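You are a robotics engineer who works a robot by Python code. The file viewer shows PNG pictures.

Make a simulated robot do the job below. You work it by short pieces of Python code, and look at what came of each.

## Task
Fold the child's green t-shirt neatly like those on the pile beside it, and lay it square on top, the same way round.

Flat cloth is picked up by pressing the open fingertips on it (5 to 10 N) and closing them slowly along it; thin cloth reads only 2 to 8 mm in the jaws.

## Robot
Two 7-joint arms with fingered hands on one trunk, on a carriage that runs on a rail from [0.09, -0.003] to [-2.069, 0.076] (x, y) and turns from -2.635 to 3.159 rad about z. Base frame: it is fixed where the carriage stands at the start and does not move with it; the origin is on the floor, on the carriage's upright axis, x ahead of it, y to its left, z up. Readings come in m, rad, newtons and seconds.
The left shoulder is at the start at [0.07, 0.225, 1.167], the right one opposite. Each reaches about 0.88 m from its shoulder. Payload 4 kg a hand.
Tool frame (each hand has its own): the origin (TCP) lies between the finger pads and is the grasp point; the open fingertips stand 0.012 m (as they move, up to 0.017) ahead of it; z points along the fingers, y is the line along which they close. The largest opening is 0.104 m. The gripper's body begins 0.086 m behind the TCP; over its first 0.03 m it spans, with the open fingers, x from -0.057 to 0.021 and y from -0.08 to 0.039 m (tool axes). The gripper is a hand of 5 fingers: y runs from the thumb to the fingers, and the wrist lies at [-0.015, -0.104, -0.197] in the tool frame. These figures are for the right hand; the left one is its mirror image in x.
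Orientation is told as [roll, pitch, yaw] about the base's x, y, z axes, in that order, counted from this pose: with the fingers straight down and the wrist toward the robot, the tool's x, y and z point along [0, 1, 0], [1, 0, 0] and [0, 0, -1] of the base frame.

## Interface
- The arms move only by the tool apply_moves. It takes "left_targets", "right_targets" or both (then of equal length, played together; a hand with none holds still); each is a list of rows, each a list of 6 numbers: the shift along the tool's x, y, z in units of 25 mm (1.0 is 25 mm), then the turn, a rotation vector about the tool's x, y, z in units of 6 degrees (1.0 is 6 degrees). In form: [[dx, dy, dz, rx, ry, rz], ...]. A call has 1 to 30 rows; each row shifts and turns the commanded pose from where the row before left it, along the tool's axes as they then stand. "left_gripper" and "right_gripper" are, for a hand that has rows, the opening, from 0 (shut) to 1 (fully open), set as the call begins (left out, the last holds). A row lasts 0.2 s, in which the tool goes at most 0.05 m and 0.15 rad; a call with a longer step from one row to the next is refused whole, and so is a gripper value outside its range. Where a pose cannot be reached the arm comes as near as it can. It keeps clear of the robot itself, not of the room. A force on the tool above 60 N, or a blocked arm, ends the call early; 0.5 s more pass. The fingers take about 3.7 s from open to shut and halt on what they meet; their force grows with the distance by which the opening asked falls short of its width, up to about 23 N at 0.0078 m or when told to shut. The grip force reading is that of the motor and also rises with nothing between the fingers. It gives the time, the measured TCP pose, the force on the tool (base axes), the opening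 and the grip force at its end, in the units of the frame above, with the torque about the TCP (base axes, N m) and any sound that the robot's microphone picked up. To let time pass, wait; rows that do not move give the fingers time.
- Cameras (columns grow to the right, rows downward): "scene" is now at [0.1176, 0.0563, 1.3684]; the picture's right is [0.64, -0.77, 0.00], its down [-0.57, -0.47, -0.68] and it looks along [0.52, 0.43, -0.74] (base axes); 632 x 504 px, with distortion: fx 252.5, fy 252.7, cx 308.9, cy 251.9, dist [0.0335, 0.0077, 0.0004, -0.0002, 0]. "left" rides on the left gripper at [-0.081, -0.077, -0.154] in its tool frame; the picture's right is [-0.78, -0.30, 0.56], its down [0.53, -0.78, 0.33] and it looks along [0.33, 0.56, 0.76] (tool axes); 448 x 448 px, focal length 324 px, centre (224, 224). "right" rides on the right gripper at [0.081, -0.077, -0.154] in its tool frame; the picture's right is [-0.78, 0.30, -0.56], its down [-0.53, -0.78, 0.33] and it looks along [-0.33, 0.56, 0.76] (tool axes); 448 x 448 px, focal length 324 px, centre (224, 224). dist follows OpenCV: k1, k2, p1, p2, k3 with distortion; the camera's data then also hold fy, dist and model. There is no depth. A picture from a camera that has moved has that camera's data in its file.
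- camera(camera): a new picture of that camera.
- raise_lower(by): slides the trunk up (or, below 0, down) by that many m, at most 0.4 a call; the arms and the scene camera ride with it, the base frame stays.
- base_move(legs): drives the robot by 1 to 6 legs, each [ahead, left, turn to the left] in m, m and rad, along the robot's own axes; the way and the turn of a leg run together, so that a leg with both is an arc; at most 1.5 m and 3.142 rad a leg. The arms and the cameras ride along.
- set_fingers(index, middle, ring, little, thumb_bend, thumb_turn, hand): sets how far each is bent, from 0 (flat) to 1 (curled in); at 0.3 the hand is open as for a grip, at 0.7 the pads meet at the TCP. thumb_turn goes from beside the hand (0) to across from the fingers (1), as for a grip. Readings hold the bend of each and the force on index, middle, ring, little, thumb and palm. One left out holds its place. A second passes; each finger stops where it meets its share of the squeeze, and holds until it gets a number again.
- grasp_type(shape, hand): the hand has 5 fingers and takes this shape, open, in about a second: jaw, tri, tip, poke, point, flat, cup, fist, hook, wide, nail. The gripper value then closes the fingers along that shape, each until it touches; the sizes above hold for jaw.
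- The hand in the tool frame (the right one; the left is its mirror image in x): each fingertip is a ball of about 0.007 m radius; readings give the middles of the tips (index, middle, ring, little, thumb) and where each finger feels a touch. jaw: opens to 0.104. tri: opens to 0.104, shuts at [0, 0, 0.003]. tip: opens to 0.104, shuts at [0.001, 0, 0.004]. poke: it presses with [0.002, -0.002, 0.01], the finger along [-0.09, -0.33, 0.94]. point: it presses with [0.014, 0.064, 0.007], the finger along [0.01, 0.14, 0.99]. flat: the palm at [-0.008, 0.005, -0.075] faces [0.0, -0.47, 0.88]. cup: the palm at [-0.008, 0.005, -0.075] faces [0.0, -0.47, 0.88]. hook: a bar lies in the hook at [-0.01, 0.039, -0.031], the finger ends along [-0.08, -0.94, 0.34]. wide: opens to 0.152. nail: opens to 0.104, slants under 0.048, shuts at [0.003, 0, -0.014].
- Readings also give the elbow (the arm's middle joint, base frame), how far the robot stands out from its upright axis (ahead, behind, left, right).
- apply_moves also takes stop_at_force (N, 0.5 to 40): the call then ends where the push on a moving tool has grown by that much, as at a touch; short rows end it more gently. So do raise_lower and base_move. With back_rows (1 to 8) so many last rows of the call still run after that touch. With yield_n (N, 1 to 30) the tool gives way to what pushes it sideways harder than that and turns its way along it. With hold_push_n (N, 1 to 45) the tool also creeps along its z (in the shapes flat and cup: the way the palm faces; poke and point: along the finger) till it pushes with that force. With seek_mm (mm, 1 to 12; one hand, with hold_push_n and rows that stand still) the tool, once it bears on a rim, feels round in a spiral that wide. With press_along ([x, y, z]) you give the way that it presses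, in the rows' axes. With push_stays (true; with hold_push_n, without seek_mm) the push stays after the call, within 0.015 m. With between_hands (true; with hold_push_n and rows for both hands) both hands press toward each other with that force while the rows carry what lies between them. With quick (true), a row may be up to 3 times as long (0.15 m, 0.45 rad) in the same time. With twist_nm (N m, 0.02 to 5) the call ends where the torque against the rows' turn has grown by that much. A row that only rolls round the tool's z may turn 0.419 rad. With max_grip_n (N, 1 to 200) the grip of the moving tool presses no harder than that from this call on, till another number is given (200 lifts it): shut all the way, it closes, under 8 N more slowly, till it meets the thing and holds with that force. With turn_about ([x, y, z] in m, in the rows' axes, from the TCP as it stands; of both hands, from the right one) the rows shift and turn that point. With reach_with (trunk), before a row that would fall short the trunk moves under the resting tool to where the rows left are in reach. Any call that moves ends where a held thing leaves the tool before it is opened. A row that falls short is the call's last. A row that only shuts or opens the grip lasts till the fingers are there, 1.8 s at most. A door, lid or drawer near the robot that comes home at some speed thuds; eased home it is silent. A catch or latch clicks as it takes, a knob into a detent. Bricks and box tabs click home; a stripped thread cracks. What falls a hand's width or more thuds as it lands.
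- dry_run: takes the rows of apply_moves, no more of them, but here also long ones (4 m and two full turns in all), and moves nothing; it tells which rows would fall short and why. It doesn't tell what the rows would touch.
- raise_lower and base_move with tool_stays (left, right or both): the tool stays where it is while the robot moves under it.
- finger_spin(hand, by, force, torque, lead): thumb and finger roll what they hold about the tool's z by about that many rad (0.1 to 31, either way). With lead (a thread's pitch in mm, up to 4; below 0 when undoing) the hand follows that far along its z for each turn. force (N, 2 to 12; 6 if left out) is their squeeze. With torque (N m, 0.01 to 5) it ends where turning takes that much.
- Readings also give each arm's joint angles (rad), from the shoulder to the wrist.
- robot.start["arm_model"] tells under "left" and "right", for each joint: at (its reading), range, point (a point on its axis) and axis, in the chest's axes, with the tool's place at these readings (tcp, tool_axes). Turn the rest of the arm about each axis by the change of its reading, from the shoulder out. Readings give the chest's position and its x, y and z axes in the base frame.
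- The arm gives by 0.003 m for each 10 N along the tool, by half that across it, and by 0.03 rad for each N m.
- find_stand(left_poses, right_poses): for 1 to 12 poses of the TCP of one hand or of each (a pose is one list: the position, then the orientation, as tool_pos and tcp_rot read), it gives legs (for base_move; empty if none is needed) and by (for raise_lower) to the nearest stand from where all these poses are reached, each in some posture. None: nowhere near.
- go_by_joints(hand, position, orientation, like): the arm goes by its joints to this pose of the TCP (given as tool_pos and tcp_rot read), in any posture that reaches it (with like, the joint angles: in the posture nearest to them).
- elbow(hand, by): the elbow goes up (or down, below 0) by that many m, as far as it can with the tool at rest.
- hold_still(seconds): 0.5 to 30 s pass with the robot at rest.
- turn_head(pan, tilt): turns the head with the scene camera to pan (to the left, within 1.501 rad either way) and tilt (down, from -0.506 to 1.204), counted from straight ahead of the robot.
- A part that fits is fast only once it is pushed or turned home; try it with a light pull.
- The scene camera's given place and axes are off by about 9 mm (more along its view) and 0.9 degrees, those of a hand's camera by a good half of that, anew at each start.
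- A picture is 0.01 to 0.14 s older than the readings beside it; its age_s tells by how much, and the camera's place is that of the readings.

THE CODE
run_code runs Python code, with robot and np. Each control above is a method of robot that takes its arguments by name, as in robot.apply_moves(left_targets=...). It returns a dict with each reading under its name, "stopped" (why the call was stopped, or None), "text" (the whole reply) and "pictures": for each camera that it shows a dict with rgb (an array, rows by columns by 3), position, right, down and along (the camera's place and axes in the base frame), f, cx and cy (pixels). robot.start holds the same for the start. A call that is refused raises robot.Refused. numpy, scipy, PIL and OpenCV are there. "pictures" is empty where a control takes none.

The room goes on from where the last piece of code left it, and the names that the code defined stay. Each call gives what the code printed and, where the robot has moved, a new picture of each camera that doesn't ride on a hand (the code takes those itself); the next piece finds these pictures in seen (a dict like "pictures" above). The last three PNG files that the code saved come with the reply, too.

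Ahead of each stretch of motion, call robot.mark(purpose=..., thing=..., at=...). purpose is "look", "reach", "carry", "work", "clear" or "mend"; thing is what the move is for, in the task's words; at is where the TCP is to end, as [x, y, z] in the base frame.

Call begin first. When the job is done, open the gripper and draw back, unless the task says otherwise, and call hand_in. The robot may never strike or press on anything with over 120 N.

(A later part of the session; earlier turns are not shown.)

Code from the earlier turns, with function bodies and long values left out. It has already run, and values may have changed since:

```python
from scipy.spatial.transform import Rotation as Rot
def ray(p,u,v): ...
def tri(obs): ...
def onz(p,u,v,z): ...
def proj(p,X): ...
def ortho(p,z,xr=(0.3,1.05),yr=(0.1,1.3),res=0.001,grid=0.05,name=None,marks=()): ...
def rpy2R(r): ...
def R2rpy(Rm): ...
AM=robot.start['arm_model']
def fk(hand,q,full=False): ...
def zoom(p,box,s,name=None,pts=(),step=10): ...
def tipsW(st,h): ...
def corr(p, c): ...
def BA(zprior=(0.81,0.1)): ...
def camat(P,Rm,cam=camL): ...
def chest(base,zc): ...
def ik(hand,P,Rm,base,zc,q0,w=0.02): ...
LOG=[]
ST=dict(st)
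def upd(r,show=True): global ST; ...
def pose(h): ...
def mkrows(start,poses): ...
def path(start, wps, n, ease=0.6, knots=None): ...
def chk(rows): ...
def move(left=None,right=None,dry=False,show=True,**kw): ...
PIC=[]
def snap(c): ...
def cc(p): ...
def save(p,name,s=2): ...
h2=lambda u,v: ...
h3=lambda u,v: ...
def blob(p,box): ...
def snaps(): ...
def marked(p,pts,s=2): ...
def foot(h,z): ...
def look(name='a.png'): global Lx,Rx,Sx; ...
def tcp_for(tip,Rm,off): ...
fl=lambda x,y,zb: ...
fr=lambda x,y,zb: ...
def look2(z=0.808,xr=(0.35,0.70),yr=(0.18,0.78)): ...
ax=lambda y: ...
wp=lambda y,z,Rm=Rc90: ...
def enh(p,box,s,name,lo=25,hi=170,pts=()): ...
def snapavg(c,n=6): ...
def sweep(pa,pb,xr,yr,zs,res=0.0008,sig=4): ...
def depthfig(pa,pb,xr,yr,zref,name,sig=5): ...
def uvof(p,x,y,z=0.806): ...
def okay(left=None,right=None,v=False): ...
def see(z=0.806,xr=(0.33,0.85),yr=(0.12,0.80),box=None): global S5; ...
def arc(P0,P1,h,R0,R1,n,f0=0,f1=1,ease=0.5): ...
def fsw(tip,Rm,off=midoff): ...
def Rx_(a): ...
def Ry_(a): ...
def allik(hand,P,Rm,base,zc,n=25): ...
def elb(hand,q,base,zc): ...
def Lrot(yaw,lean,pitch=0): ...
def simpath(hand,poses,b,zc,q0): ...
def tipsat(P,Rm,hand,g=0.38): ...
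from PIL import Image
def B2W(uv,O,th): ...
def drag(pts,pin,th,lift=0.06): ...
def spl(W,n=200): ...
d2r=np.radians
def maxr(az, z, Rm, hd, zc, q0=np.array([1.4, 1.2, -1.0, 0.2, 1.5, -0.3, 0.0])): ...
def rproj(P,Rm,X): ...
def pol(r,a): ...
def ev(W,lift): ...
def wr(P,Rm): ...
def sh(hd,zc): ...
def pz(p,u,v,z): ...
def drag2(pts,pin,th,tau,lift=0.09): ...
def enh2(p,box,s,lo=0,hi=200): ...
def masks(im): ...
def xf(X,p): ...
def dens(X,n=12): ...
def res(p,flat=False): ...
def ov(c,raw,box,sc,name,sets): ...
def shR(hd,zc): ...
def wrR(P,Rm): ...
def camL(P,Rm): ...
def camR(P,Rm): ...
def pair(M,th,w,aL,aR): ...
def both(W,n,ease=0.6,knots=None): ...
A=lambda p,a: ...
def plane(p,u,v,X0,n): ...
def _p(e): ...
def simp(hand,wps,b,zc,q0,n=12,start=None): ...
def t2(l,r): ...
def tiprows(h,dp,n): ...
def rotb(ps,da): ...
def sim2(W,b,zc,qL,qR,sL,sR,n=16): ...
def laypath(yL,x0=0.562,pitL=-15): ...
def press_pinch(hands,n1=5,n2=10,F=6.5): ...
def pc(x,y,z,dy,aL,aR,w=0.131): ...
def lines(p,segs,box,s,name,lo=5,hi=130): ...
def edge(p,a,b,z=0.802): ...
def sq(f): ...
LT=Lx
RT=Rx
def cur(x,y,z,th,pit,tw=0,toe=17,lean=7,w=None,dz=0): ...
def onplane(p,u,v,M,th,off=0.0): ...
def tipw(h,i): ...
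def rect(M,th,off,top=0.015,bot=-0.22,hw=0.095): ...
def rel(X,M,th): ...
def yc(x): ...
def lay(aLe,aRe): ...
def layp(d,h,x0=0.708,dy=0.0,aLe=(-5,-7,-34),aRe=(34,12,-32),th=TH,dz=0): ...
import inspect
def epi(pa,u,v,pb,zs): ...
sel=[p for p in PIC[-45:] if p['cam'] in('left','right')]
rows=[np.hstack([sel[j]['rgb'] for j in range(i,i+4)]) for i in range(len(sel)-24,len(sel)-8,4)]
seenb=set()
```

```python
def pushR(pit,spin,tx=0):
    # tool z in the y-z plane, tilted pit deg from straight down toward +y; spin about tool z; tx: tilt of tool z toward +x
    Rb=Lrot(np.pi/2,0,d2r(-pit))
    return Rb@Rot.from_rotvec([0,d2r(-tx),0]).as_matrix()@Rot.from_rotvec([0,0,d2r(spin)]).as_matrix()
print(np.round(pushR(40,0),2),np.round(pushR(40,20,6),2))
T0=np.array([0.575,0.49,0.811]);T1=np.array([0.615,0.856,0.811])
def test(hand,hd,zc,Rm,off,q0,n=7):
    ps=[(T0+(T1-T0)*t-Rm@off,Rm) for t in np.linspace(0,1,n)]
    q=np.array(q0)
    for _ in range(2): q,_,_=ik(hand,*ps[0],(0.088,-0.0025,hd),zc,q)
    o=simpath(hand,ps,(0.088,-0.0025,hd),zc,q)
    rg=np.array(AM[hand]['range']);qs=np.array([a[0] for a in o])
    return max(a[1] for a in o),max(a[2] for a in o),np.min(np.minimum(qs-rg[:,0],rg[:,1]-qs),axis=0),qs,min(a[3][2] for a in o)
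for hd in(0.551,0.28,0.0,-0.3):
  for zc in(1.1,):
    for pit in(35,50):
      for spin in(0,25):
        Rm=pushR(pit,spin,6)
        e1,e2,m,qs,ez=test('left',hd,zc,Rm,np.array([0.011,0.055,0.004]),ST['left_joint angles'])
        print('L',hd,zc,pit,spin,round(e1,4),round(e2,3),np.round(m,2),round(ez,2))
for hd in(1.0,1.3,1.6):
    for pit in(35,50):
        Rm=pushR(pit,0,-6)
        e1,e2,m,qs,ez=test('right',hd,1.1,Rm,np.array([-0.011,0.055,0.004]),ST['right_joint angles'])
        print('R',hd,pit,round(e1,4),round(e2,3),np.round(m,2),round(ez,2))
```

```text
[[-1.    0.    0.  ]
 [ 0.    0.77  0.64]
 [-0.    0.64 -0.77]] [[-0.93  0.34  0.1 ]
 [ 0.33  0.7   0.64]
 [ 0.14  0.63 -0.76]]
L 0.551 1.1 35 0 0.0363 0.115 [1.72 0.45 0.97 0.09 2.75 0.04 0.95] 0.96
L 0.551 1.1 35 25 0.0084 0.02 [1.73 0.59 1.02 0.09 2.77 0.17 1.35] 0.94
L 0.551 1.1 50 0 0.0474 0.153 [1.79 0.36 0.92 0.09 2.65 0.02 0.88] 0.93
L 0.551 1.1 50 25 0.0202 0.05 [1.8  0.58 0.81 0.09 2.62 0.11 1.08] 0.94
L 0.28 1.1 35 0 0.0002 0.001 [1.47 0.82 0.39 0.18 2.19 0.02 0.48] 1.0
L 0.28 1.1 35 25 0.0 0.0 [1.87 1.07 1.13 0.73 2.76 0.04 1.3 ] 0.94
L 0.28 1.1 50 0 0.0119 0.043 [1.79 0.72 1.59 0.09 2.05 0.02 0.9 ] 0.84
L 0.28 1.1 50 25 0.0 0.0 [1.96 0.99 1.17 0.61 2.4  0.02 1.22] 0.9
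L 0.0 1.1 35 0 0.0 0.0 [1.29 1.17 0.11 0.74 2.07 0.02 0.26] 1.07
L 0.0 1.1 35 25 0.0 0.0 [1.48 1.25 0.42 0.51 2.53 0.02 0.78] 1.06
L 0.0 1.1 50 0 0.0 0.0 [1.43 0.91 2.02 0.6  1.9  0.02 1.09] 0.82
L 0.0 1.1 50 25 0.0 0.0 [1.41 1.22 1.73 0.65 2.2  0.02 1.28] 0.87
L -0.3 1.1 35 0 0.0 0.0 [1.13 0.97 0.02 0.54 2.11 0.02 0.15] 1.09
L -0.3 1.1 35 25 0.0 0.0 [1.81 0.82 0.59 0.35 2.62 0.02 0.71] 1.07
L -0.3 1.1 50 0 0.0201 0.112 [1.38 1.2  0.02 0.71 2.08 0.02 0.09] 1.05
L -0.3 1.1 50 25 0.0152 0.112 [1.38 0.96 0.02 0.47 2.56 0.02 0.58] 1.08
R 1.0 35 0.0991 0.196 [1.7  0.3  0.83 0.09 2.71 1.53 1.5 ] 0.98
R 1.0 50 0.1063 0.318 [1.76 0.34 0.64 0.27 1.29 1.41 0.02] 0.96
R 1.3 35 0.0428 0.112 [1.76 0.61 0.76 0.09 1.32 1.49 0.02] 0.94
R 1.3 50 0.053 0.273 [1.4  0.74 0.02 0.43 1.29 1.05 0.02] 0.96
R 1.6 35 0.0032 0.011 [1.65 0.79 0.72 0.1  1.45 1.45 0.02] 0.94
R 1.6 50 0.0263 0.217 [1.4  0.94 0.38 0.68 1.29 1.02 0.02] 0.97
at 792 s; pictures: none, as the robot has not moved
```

```python
for hd in(0.28,0.0,-0.25):
  for zc in(1.1,1.0):
    for pit in(30,45,55):
        Rm=pushR(pit,90,0)
        e1,e2,m,qs,ez=test('left',hd,zc,Rm,np.array([0,0,0.004]),ST['left_joint angles'])
        print('TI',hd,zc,pit,round(e1,4),round(e2,3),np.round(m,2),round(ez,2),np.round(qs[0],1),np.round(qs[-1],1))
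for hd in(0.28,0.1):
    for pit in(25,35):
      for spin in(25,40):
        Rm=pushR(pit,spin,5)
        e1,e2,m,qs,ez=test('left',hd,1.1,Rm,np.array([0.011,0.05,0.004]),ST['left_joint angles'])
        print('3F',hd,pit,spin,round(e1,4),round(e2,3),np.round(m,2),round(ez,2),np.round(qs[0],1),np.round(qs[-1],1))
```

```text
TI 0.28 1.1 30 0.0167 0.061 [1.65 1.07 1.29 0.09 1.45 0.79 1.8 ] 1.01 [ 1.1  1.  -1.3  1.9  0.5 -1.2  0.5] [ 1.3  0.7 -1.   0.1  1.4 -0.6 -1.2]
TI 0.28 1.1 45 0.0003 0.001 [1.72 1.11 1.19 0.27 1.67 0.62 2.07] 1.0 [ 1.1  0.9 -1.4  1.9  0.3 -1.4  0.5] [ 1.2  0.7 -1.1  0.3  1.2 -0.4 -0.9]
TI 0.28 1.1 55 0.0001 0.0 [1.71 1.21 1.05 0.51 2.11 0.52 2.46] 1.0 [ 1.1  0.9 -1.5  1.9  0.1 -1.5  0.5] [ 1.3  0.8 -1.5  0.5  0.7 -0.3 -0.2]
TI 0.28 1.0 30 0.01 0.043 [1.46 1.08 1.3  0.09 1.52 0.65 1.86] 0.96 [ 1.3  1.  -1.3  1.9  0.7 -1.4  0.4] [ 1.5  0.7 -1.   0.1  1.3 -0.8 -1.1]
TI 0.28 1.0 45 0.0001 0.0 [1.58 1.24 1.22 0.52 1.78 0.5  2.25] 0.95 [ 1.3  1.  -1.3  2.   0.5 -1.5  0.4] [ 1.4  0.8 -1.2  0.6  1.1 -0.6 -0.7]
TI 0.28 1.0 55 0.0 0.0 [1.59 1.32 1.14 0.53 2.07 0.42 2.59] 0.94 [ 1.3  0.9 -1.4  2.   0.3 -1.6  0.4] [ 1.4  0.9 -1.4  0.7  0.8 -0.5 -0.4]
TI 0.0 1.1 30 0.0002 0.001 [1.81 1.01 1.12 0.27 1.11 0.9  1.82] 1.04 [ 1.1  1.5 -1.4  2.1  0.5 -1.1  0.7] [ 1.2  1.1 -1.1  0.3  1.8 -0.7 -1.2]
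TI 0.0 1.1 45 0.0001 0.001 [1.86 1.05 1.11 0.43 1.64 0.65 2.26] 1.05 [ 1.1  1.4 -1.5  2.1  0.3 -1.4  0.7] [ 1.1  1.3 -1.4  0.8  1.2 -0.4 -0.5]
TI 0.0 1.1 55 0.0 0.0 [1.84 1.09 1.01 0.43 2.33 0.5  2.28] 1.04 [ 1.   1.3 -1.5  2.1  0.1 -1.5  0.7] [ 1.1  1.3 -1.6  0.9  0.5 -0.3  0.2]
TI 0.0 1.0 30 0.0001 0.0 [1.57 0.96 1.22 0.4  1.33 0.73 2.02] 0.98 [ 1.3  1.5 -1.3  2.1  0.8 -1.3  0.5] [ 1.4  1.2 -1.2  0.5  1.5 -0.8 -1. ]
TI 0.0 1.0 45 0.0 0.0 [1.68 0.98 1.2  0.34 1.69 0.54 2.43] 0.98 [ 1.3  1.4 -1.4  2.2  0.5 -1.5  0.5] [ 1.3  1.4 -1.3  0.9  1.2 -0.6 -0.6]
TI 0.0 1.0 55 0.0 0.0 [1.71 1.   1.17 0.32 2.07 0.42 2.48] 0.97 [ 1.2  1.4 -1.4  2.2  0.3 -1.6  0.5] [ 1.3  1.4 -1.4  1.   0.8 -0.5 -0.2]
TI -0.25 1.1 30 0.0002 0.001 [1.45 0.61 0.64 0.35 0.22 1.   1.62] 1.08 [ 1.5  1.9 -1.9  2.2  0.5 -1.   0.8] [ 1.1  1.5 -1.8  0.4  2.6 -0.5 -1.4]
TI -0.25 1.1 45 0.0003 0.002 [1.74 0.68 0.75 0.31 1.24 0.75 2.1 ] 1.1 [ 1.2  1.8 -1.8  2.2  0.2 -1.3  0.9] [ 1.1  1.6 -1.8  0.8  1.6 -0.2 -0.5]
TI -0.25 1.1 55 0.0 0.0 [1.87 0.73 0.79 0.31 2.65 0.57 2.08] 1.1 [ 1.1  1.7 -1.7  2.2  0.1 -1.4  0.9] [ 1.   1.6 -1.8  0.9  0.2 -0.2  0.8]
TI -0.25 1.0 30 0.0001 0.0 [1.34 0.54 0.91 0.29 1.06 0.81 1.94] 1.0 [ 1.5  2.  -1.6  2.2  0.8 -1.2  0.5] [ 1.6  1.6 -1.7  0.6  1.8 -0.8 -1.1]
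TI -0.25 1.0 45 0.0 0.0 [1.55 0.57 0.95 0.21 1.48 0.64 2.37] 1.01 [ 1.4  1.9 -1.6  2.3  0.5 -1.4  0.6] [ 1.4  1.8 -1.6  0.9  1.4 -0.5 -0.6]
TI -0.25 1.0 55 0.0 0.0 [1.66 0.59 0.97 0.19 1.98 0.51 2.38] 1.02 [ 1.3  1.8 -1.6  2.3  0.3 -1.5  0.6] [ 1.2  1.8 -1.5  1.1  0.9 -0.4 -0.1]
3F 0.28 25 25 0.0 0.0 [1.84 1.12 1.24 0.68 2.6  0.1  1.31] 0.95 [ 1.   0.7 -1.3  1.8  0.1 -1.9  1.7] [ 1.1  0.8 -1.2  0.8  0.3 -0.8  1.3]
3F 0.28 25 40 0.0 0.0 [1.87 1.23 1.27 0.57 2.47 0.26 1.52] 0.96 [ 0.9  0.8 -1.3  1.9  0.1 -1.8  1.5] [ 1.1  0.9 -1.2  0.9  0.4 -0.7  1. ]
3F 0.28 35 25 0.0 0.0 [1.85 1.07 1.13 0.74 2.78 0.04 1.31] 0.95 [ 1.   0.7 -1.4  1.8 -0.1 -2.   1.7] [ 1.1  0.8 -1.4  0.8  0.  -0.9  1.5]
3F 0.28 35 40 0.0 0.0 [1.88 1.19 1.16 0.61 2.77 0.19 1.53] 0.95 [ 0.9  0.8 -1.4  1.9 -0.1 -1.8  1.5] [ 1.1  0.9 -1.3  0.9  0.1 -0.7  1.3]
3F 0.1 25 25 0.0 0.0 [1.98 1.33 1.28 0.54 2.55 0.06 1.19] 0.97 [ 0.9  1.  -1.3  2.   0.1 -1.9  1.8] [ 1.   1.1 -1.2  1.   0.3 -0.9  1.4]
3F 0.1 25 40 0.0 0.0 [1.99 1.22 1.26 0.43 2.44 0.24 1.37] 1.0 [ 0.9  1.1 -1.3  2.1  0.1 -1.8  1.6] [ 1.   1.2 -1.3  1.   0.4 -0.7  1.2]
3F 0.1 35 25 0.0 0.0 [1.58 1.29 0.59 0.6  2.58 0.02 0.91] 1.04 [ 1.3  0.9 -1.9  1.9  0.3 -2.   2.1] [ 1.3  1.1 -2.   1.   0.2 -0.9  1.8]
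3F 0.1 35 40 0.0 0.0 [2.01 1.27 1.17 0.48 2.76 0.14 1.41] 0.98 [ 0.9  1.  -1.4  2.  -0.  -1.9  1.6] [ 1.   1.2 -1.3  1.1  0.1 -0.7  1.4]
at 792 s; pictures: none, as the robot has not moved
```

```python
palmL=np.array([0.008,0.005,-0.075])
def patpose(p,yaw,pit=-28):
    Rm=Lrot(*d2r((yaw,0,pit)));return (np.array(p)-Rm@palmL,Rm)
for hd in(0.551,0.15):
  for yaw in(10,20,30,40):
    ps=[patpose((0.565,0.625,z),yaw) for z in(1.0,0.93,0.865)]
    o=simpath('left',[pose('left')]+ps,(0.088,-0.0025,hd),1.1,ST['left_joint angles'])
    q=o[-1][0];rg=np.array(AM['left']['range'])
    print(hd,yaw,round(o[-1][1],4),np.round(q,2),np.round(np.minimum(q-rg[:,0],rg[:,1]-q),2),'elbow',np.round(o[-1][3],2),'wrist',np.round(wr(*ps[-1]),3),'cam',np.round(camL(*ps[-1]),3))
print(ST['right_elbow'],ST['left_elbow'])
```

```text
0.551 10 0.0 [ 1.    0.76 -1.12  1.2   1.19 -0.32 -0.01] [1.97 1.16 1.44 1.17 1.67 1.69 2.99] elbow [0.1  0.53 0.97] wrist [0.413 0.605 0.922] cam [0.473 0.518 0.896]
0.551 20 0.0 [ 0.87  0.7  -0.91  1.28  0.62 -0.47  0.46] [2.02 1.1  1.66 1.24 2.24 1.54 2.55] elbow [0.1  0.51 0.93] wrist [0.418 0.579 0.922] cam [0.493 0.504 0.896]
0.551 30 0.0 [ 0.83  0.65 -0.86  1.32  0.29 -0.62  0.77] [1.98 1.05 1.71 1.19 2.57 1.38 2.23] elbow [0.11 0.5  0.92] wrist [0.429 0.554 0.922] cam [0.515 0.493 0.896]
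0.551 40 0.0 [ 0.87  0.63 -0.94  1.33  0.09 -0.79  1.06] [2.03 1.03 1.62 1.18 2.77 1.22 1.94] elbow [0.12 0.5  0.93] wrist [0.443 0.532 0.922] cam [0.538 0.486 0.896]
0.15 10 0.0001 [ 0.49  1.41 -0.88  1.52  0.39 -0.11  1.08] [1.64 1.16 1.69 0.99 2.47 1.89 1.92] elbow [0.12 0.57 1.04] wrist [0.413 0.605 0.922] cam [0.473 0.518 0.896]
0.15 20 0.0 [ 0.88  1.43 -1.33  1.59 -0.04 -0.35  1.67] [2.04 1.14 1.23 0.92 2.82 1.66 1.34] elbow [0.13 0.57 1.06] wrist [0.418 0.579 0.922] cam [0.493 0.504 0.896]
0.15 30 0.0 [ 0.94  1.4  -1.39  1.64  0.   -0.58  1.7 ] [2.02 1.17 1.17 0.87 2.86 1.43 1.3 ] elbow [0.14 0.57 1.06] wrist [0.429 0.554 0.922] cam [0.515 0.493 0.896]
0.15 40 0.0 [ 0.95  1.36 -1.38  1.67  0.05 -0.8   1.72] [2.02 1.21 1.19 0.85 2.81 1.2  1.28] elbow [0.15 0.57 1.05] wrist [0.443 0.532 0.922] cam [0.538 0.486 0.896]
[0.527, 0.063, 1.124] [0.1, 0.558, 1.103]
at 792 s; pictures: none, as the robot has not moved
```

```python
robot.mark(purpose='reach',thing='the folded green t-shirt on the pile',at=[0.595,0.63,0.87])
r=robot.base_move(legs=[[0,0,-0.40]],tool_stays='left');upd(r)
r=robot.grasp_type(shape='flat',hand='left');upd(r,False)
print(r['left_fingertips'],r['left_bend'])
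n=np.array([0,-0.47,0.88]);print([round(float(np.dot(t,n)),4) for t in r['left_fingertips']],np.dot(palmL,n))
look()
```

```text
t 796.1 stopped: None base [0.0889, -0.0028, 0.147] chest [0.0896, -0.0032, 1.1044]
  left [0.474, 0.7178, 0.9996] [-0.124, -0.087, 0.086] F [-0.2, 0.6, 0.2] w 0.0296 g 0.1 ff [0.0, 0.0, 0.0, 0.1, 0.1, 0.1] q [1.365, 1.571, -1.105, 1.189, 1.897, -1.197, -0.45]
  right [0.6201, 0.2945, 1.0003] [0.223, -0.346, 0.22] F [-1.1, 0.5, 0.1] w 0.0304 g 0.0 ff [0.1, 0.1, 0.1, 0.1, 0.0, 0.1] q [1.627, -0.093, -1.513, 1.524, 0.632, -1.403, 1.646]
[[-0.012, 0.0929, -0.0208], [0.0102, 0.0987, -0.0123], [0.0322, 0.0908, -0.0164], [0.054, 0.0704, -0.0308], [-0.0449, 0.0527, -0.045]] [0.03, 0.06, 0.06, 0.09, 0.34, 0.15]
[-0.062, -0.0572, -0.0571, -0.0602, -0.0644] -0.06835
at 797 s; pictures: scene, a.png
```

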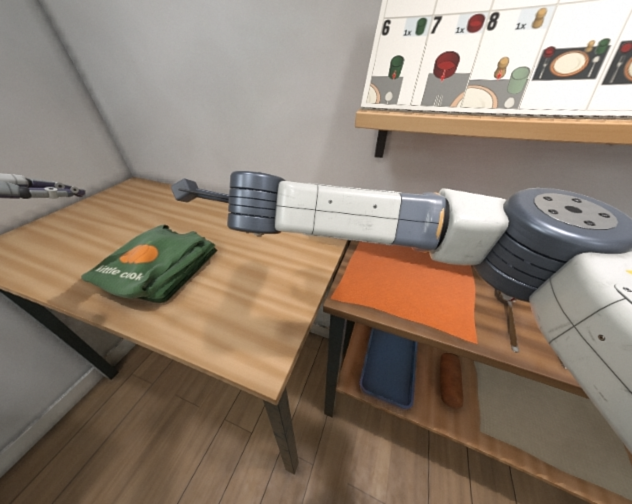

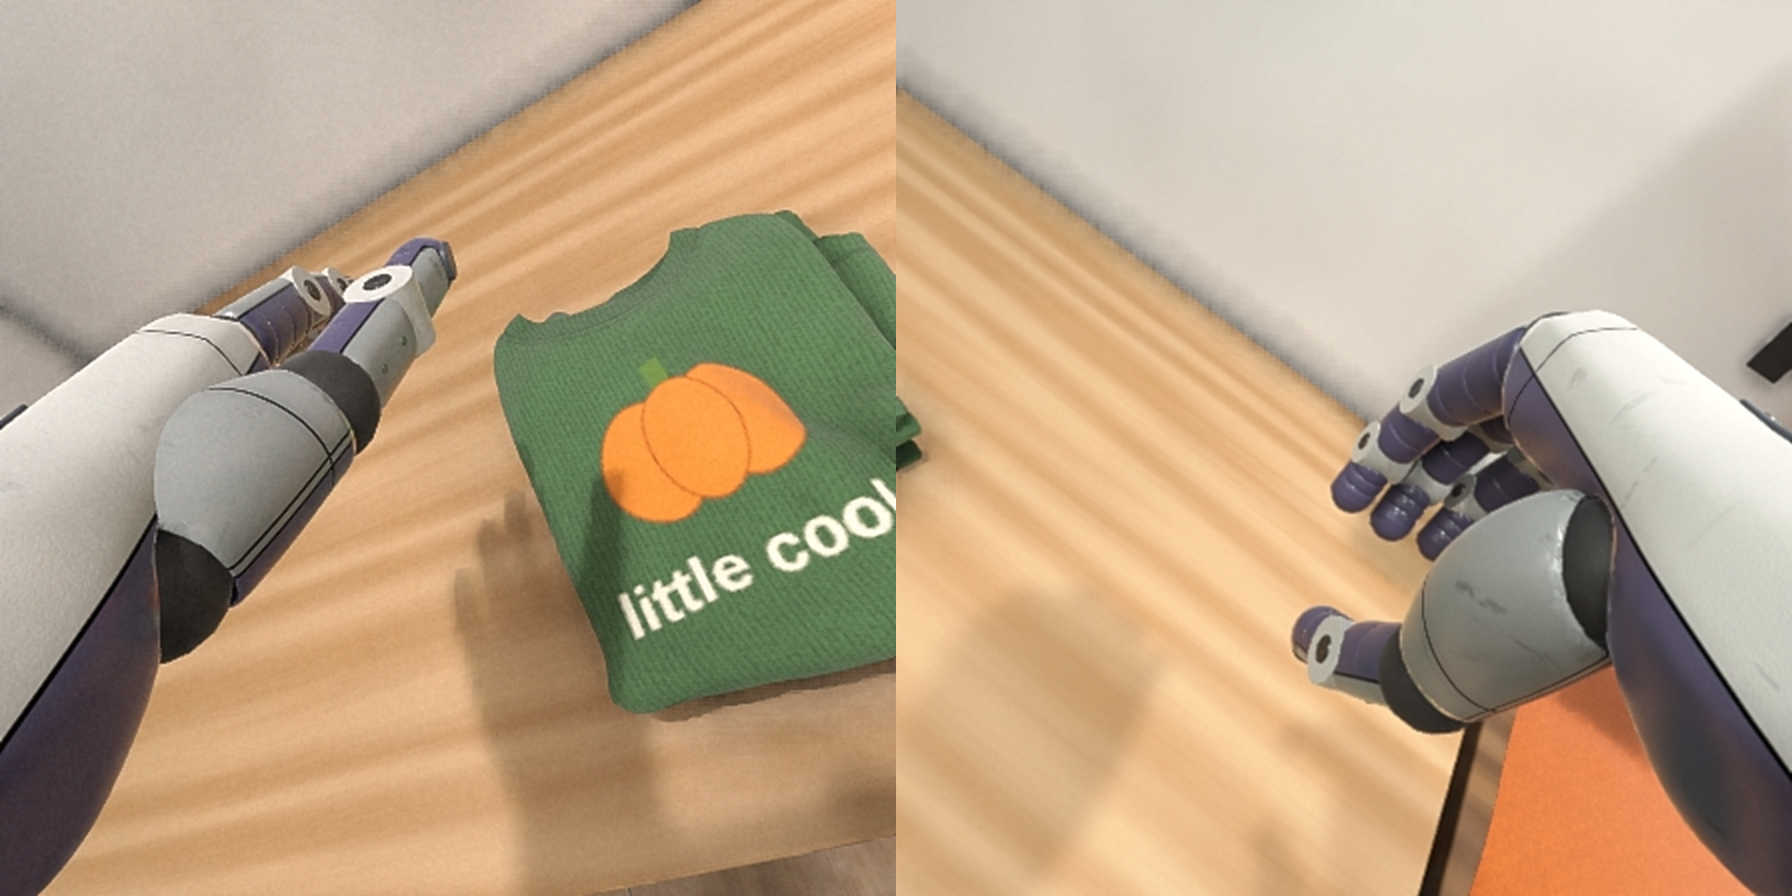

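```python
Image.fromarray(Sx['rgb'][210:320,70:230]).resize((1440,990),Image.BICUBIC).save('z.png')
S_beforepat=Sx
pre=patpose((0.555,0.625,0.925),12,-31)
pl=path(pose('left'),[pre],12)
pr=path(pose('right'),[A((0.42,0.02,0.98),(25,10,-20))],12)
print(pre[0])
if okay(pl,pr,True):
    r=move(left=pl,right=pr)
    print(r['left_fingertips'],r['left_bend']);print([round(float(np.dot(t,n)),4) for t in r['left_fingertips']])
    P,Rm=pose('left');print(np.round([P+Rm@np.array(t) for t in r['left_fingertips']],3),r['right_elbow'])
    look()
```

```text
[0.5903 0.6243 0.8581]
    right hand would fall short: row 9, 10, 11, 12 (row 9: joint 4 at its end (1 is at the shoulder); short by 0.018 m and 0.0 rad; the last pose is in reach with the trunk moved by -0.2 m; with reach_with the robot looks for a place
at 797 s; pictures: scene, z.png
```

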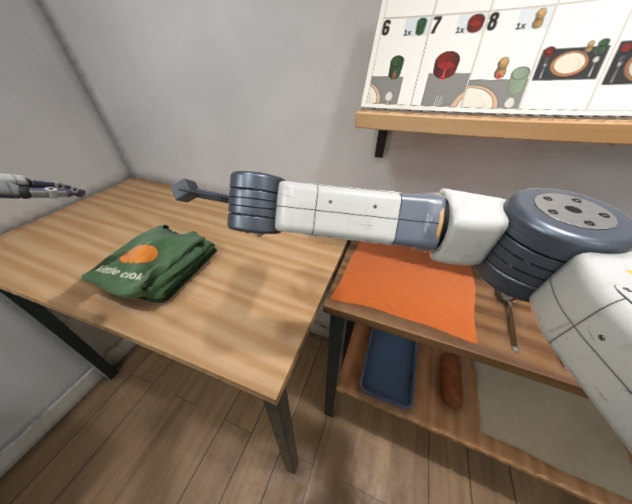

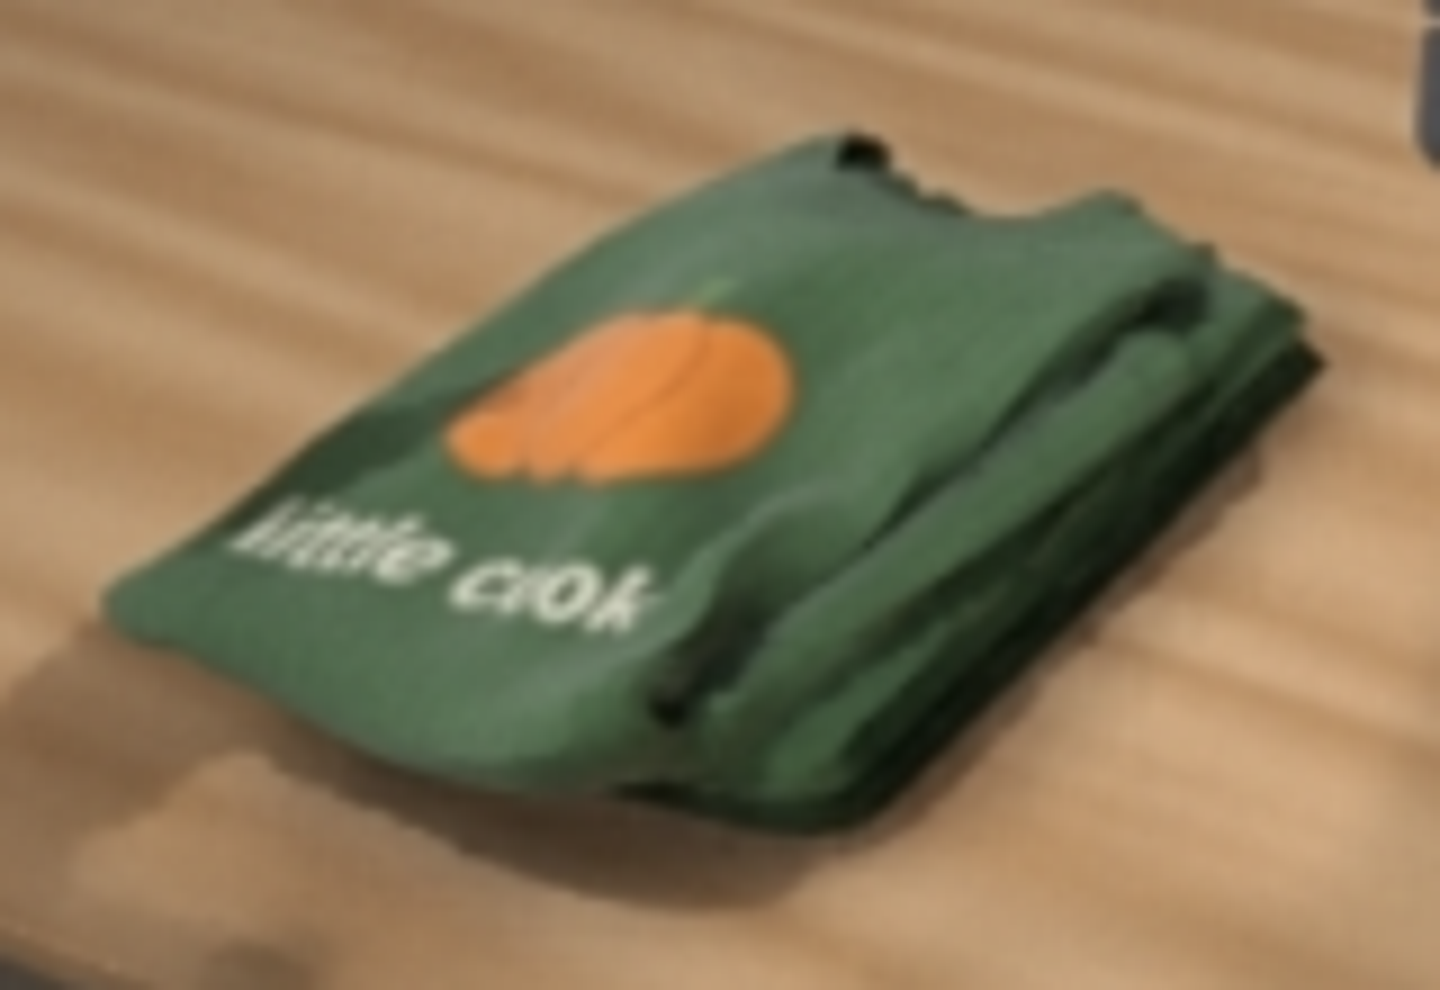

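```python
for pR in [A((0.55,0.05,0.97),(25,10,-15)),A((0.56,0.08,0.97),(25,10,-15)),A((0.58,0.12,0.97),(20,10,-15))]:
    pr=path(pose('right'),[pR],12)
    if okay(pl,pr,True): break
else: raise SystemExit
r=move(left=pl,right=pr)
print(r['left_fingertips'],r['left_bend']);print([round(float(np.dot(t,n)),4) for t in r['left_fingertips']])
P,Rm=pose('left');print(np.round([P+Rm@np.array(t) for t in r['left_fingertips']],3),r['right_elbow'])
look()
Image.fromarray(Sx['rgb'][160:320,20:240]).resize((1320,960),Image.BICUBIC).save('z.png')
```

```text
ok
t 800.1 stopped: None base [0.0889, -0.0029, 0.147] chest [0.0896, -0.0031, 1.1047]
  left [0.5896, 0.6243, 0.8576] [0.0, -0.541, 0.208] F [0.2, 0.2, 0.0] w 0.0 g 0.1 ff [0.0, 0.1, 0.0, 0.1, 0.0, 0.0] q [0.965, 1.538, -1.342, 1.644, 0.051, -0.162, 1.536]
  right [0.5499, 0.05, 0.9706] [0.18, -0.257, 0.386] F [-1.0, 0.5, 0.3] w 0.0304 g 0.0 ff [0.0, 0.1, 0.1, 0.1, 0.1, 0.1] q [1.581, 0.663, -1.487, 2.36, 0.752, -1.379, 1.566]
  >> left joints allow a turn about the tool's z of: [0.0, -2.967]
  >> right joints allow a turn about the tool's z of: [1.571, -4.189]
[[-0.0102, 0.0953, -0.0235], [0.0099, 0.1006, -0.0128], [0.0317, 0.0972, -0.0237], [0.0551, 0.0755, -0.0358], [-0.0399, 0.0568, -0.0478]] [0.0, 0.03, 0.0, 0.0, 0.32, 0.0]
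[-0.0655, -0.0585, -0.0665, -0.067, -0.0688]
[[0.66  0.629 0.927]
 [0.665 0.65  0.92 ]
 [0.653 0.67  0.928]
 [0.624 0.688 0.927]
 [0.621 0.59  0.928]] [0.498, -0.365, 1.109]
at 800 s; pictures: scene, a.png, z.png
```

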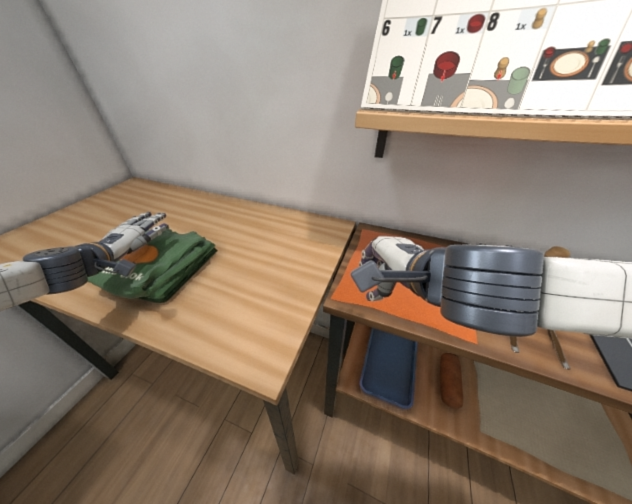

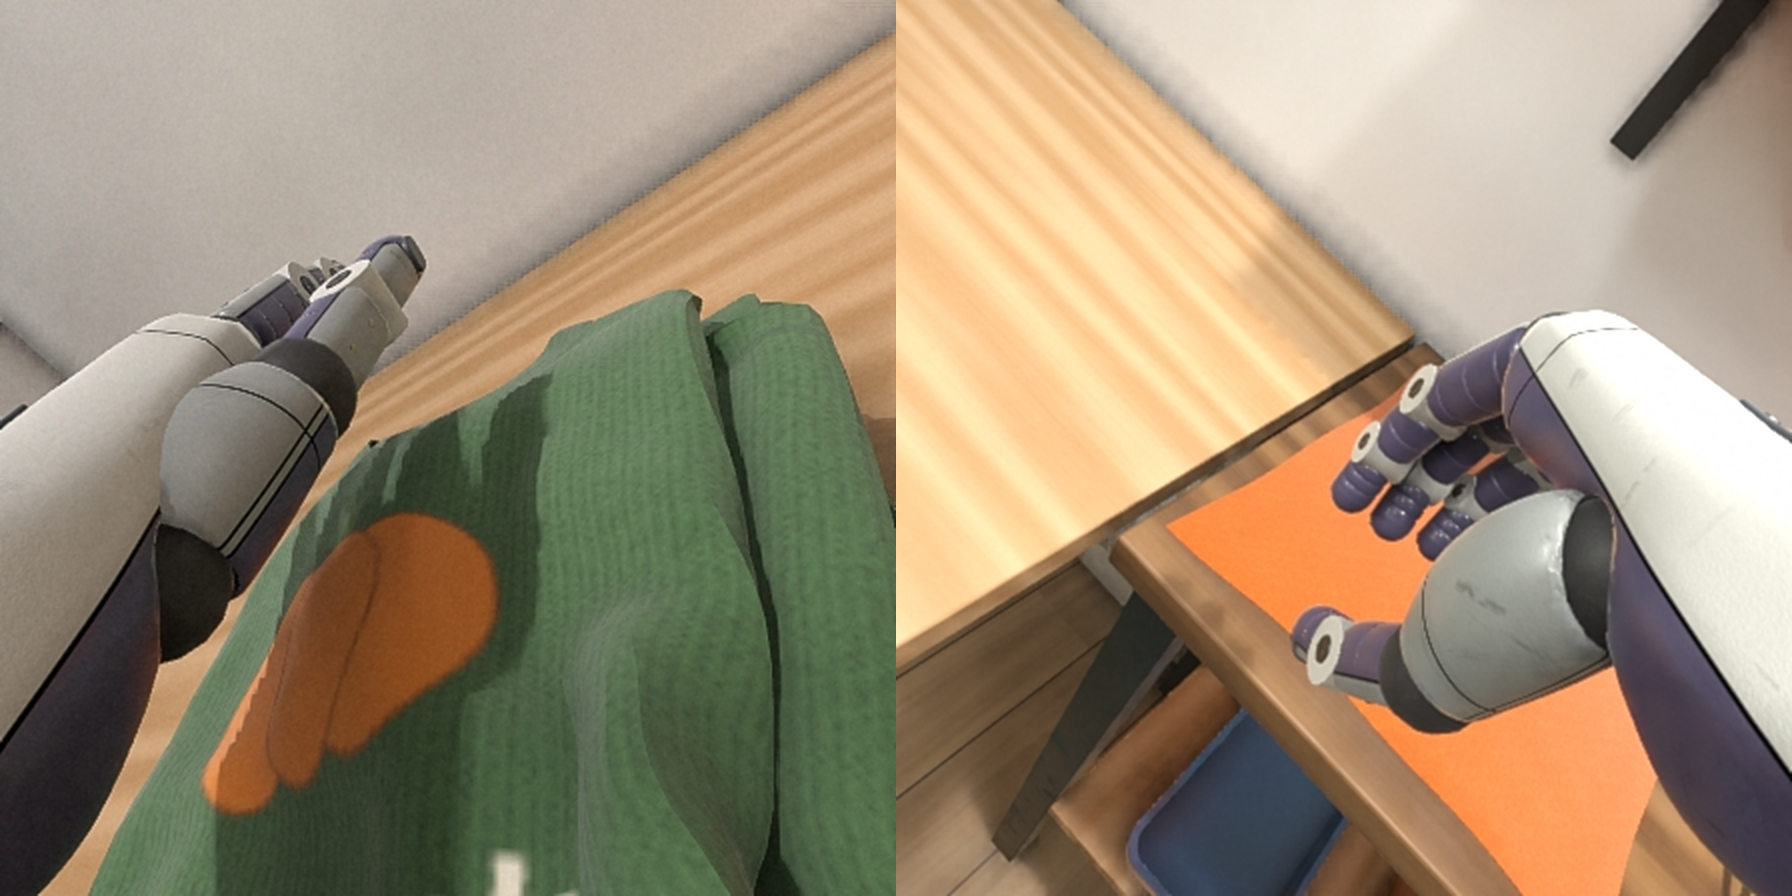

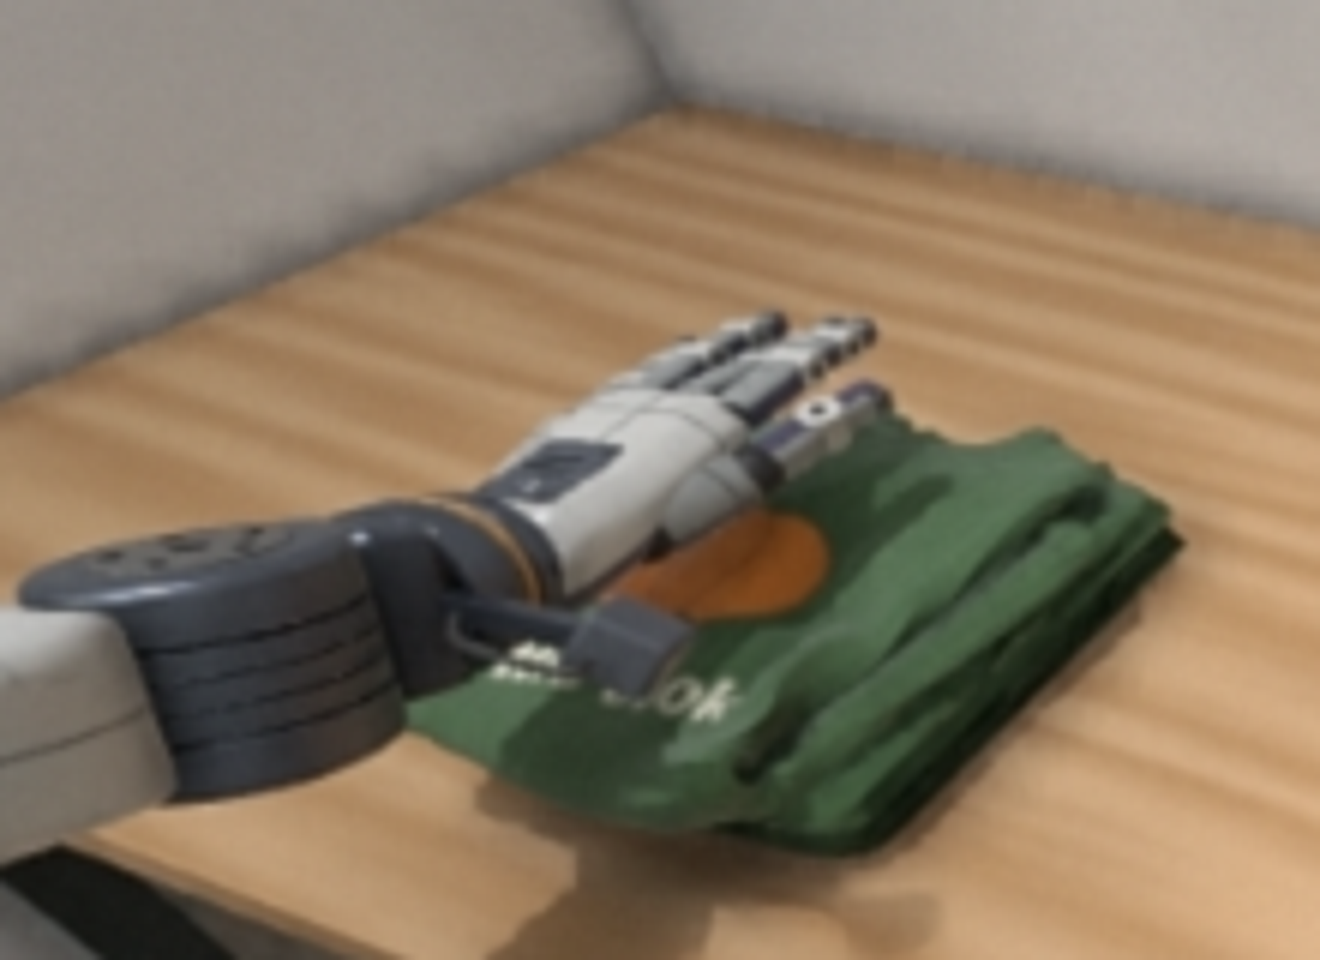

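```python
robot.mark(purpose='work',thing='the folded green t-shirt on the pile',at=[0.60,0.628,0.79])
w1=patpose((0.566,0.628,0.897),12,-29);w2=patpose((0.566,0.628,0.850),12,-29)
pl=path(pose('left'),[w1,w2],16,0.0)
if okay(pl,None,True):
    r=move(left=pl,stop_at_force=6)
    P,Rm=pose('left');print('palm',np.round(P+Rm@palmL,3));print(np.round([P+Rm@np.array(t) for t in r['left_fingertips']],3),r.get('left_torque'))
    look()
    Image.fromarray(Sx['rgb'][160:320,20:240]).resize((1320,960),Image.BICUBIC).save('z.png')
```

```text
ok
t 803.9 stopped: stopped in row 16 (left hand): the force on the tool changed by as much as was asked; the commanded pose now lies on the row's line, as far along as the tool got base [0.0889, -0.0028, 0.147] chest [0.0893, -0.0036, 1.1048]
  left [0.5987, 0.6266, 0.793] [-0.002, -0.508, 0.209] F [1.0, 1.0, 3.8] w 0.0 g 0.1 ff [0.0, 0.0, 0.1, 0.0, 0.1, 0.1] q [0.654, 1.412, -1.1, 1.51, -0.262, -0.138, 1.785]
  right [0.5497, 0.0496, 0.9706] [0.18, -0.257, 0.393] F [-1.0, 0.5, 0.1] w 0.0304 g 0.0 ff [0.0, 0.1, 0.0, 0.1, 0.1, 0.0] q [1.58, 0.667, -1.487, 2.358, 0.754, -1.368, 1.557]
  >> left joints allow a turn about the tool's z of: [5.236, -3.84]
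  >> stopped in row 16 (left hand): the force on the tool changed by as much as was asked; the commanded pose now lies on the row's line, as far along as the tool got
palm [0.566 0.628 0.861]
[[0.671 0.632 0.86 ]
 [0.677 0.655 0.865]
 [0.664 0.674 0.862]
 [0.635 0.691 0.86 ]
 [0.633 0.592 0.863]] [-0.09, 0.13, -0.05]
at 804 s; pictures: scene, a.png, z.png
```

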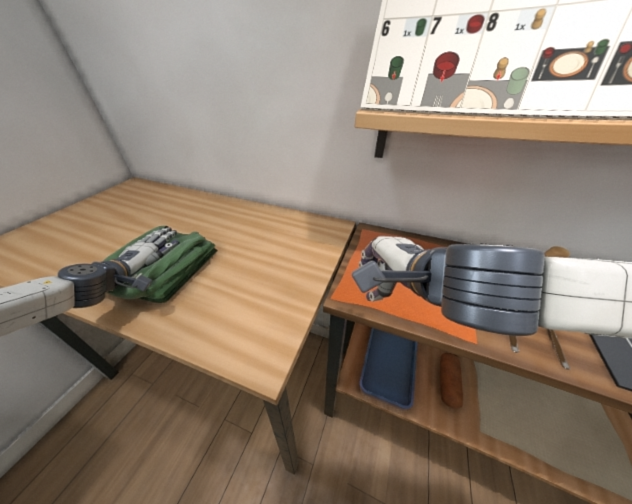

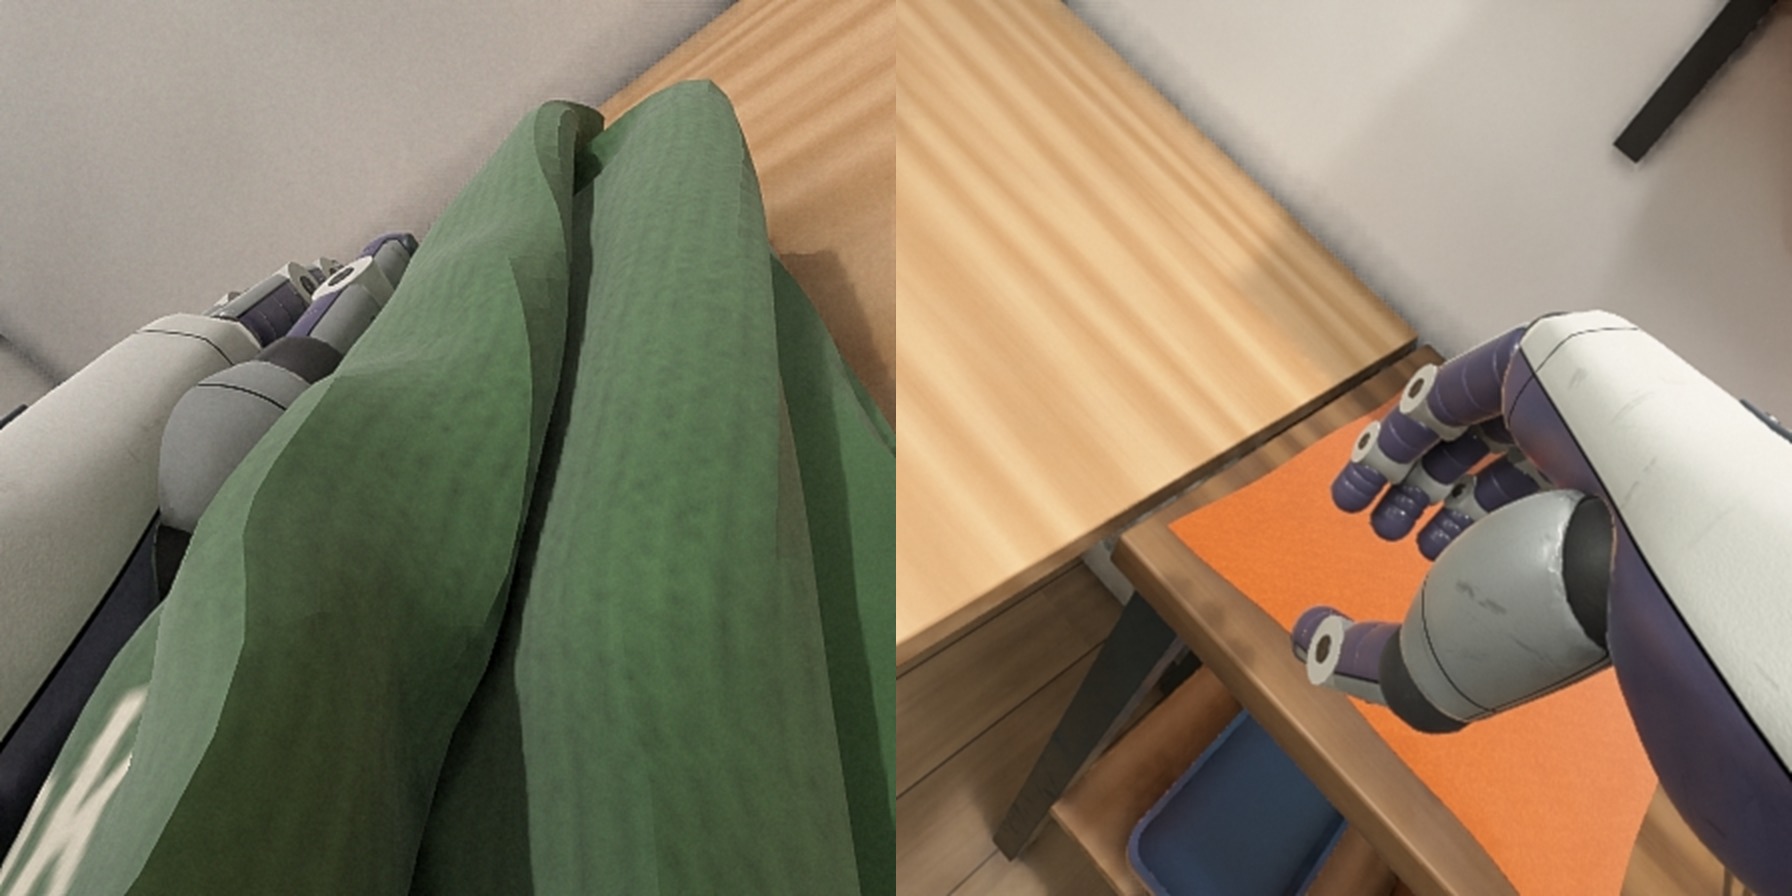

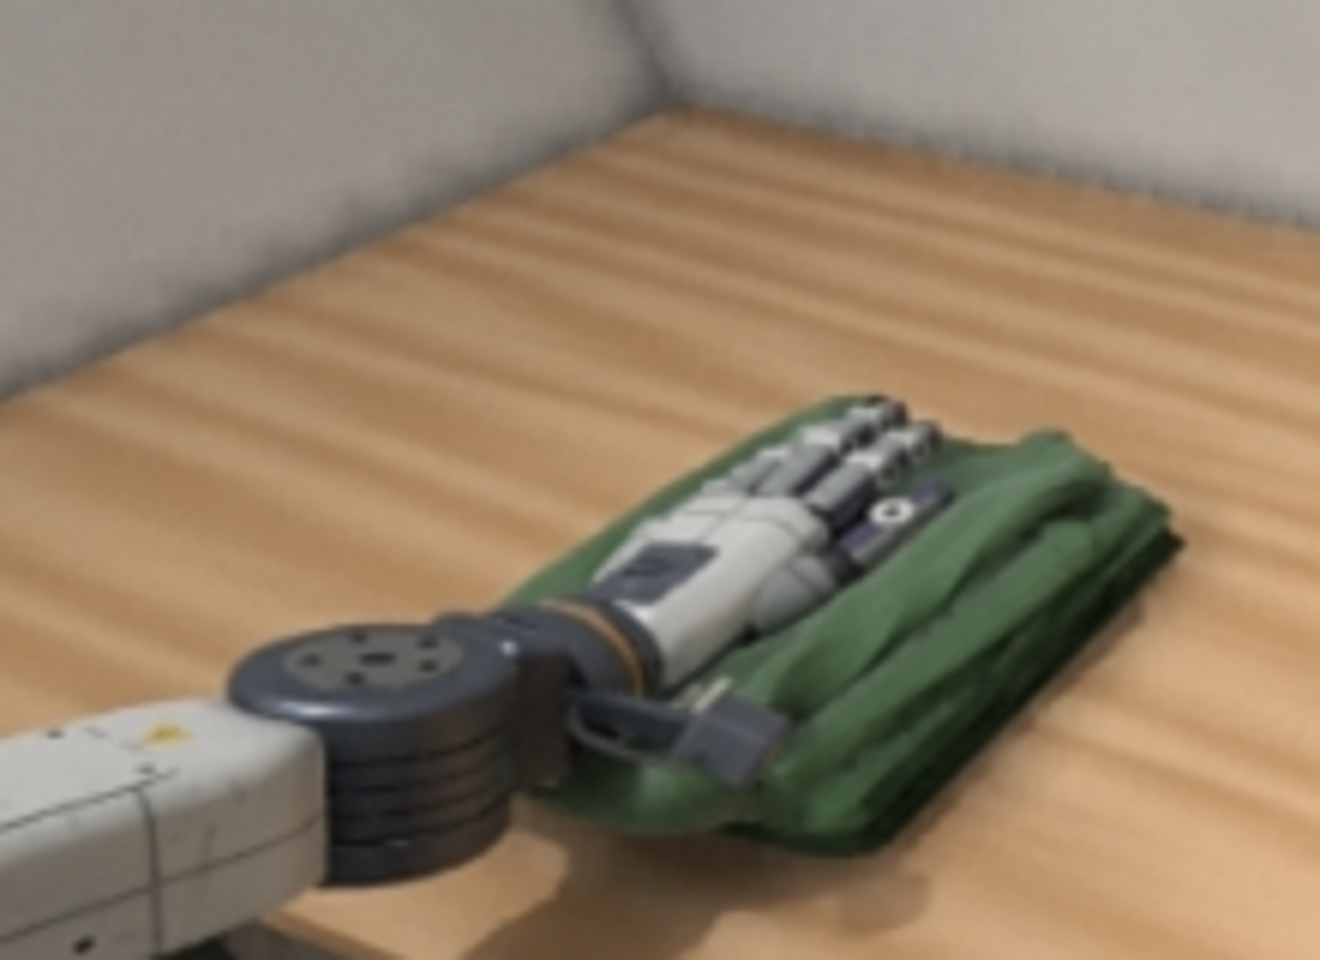

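```python
robot.mark(purpose='clear',thing='the folded green t-shirt on the pile',at=[0.57,0.60,0.91])
w1=patpose((0.566,0.628,0.90),12,-29)
pl=path(pose('left'),[w1,A((0.55,0.60,0.92),(20,0,-22))],9)
if okay(pl,None,True):
    r=move(left=pl)
    look()
    a=np.asarray(Image.fromarray(S_beforepat['rgb'][210:320,70:230]).resize((960,660),Image.BICUBIC));b=np.asarray(Image.fromarray(Sx['rgb'][210:320,70:230]).resize((960,660),Image.BICUBIC))
    Image.fromarray(np.hstack([a,b])).save('z.png')
```

```text
ok
t 806.6 stopped: None base [0.0889, -0.0028, 0.147] chest [0.0895, -0.0034, 1.1048]
  left [0.5514, 0.5992, 0.9192] [0.0, -0.381, 0.352] F [0.0, 0.4, 0.5] w 0.0 g 0.2 ff [0.0, 0.0, 0.0, 0.1, 0.1, 0.0] q [1.25, 1.649, -1.396, 1.892, 0.799, -0.578, 0.908]
  right [0.5499, 0.0497, 0.9706] [0.18, -0.257, 0.393] F [-1.0, 0.2, 0.1] w 0.0304 g 0.1 ff [0.0, 0.1, 0.0, 0.0, 0.1, 0.1] q [1.58, 0.667, -1.487, 2.358, 0.754, -1.368, 1.557]
  >> left joints allow a turn about the tool's z of: [0.175, -2.443]
at 807 s; pictures: scene, a.png, z.png
```

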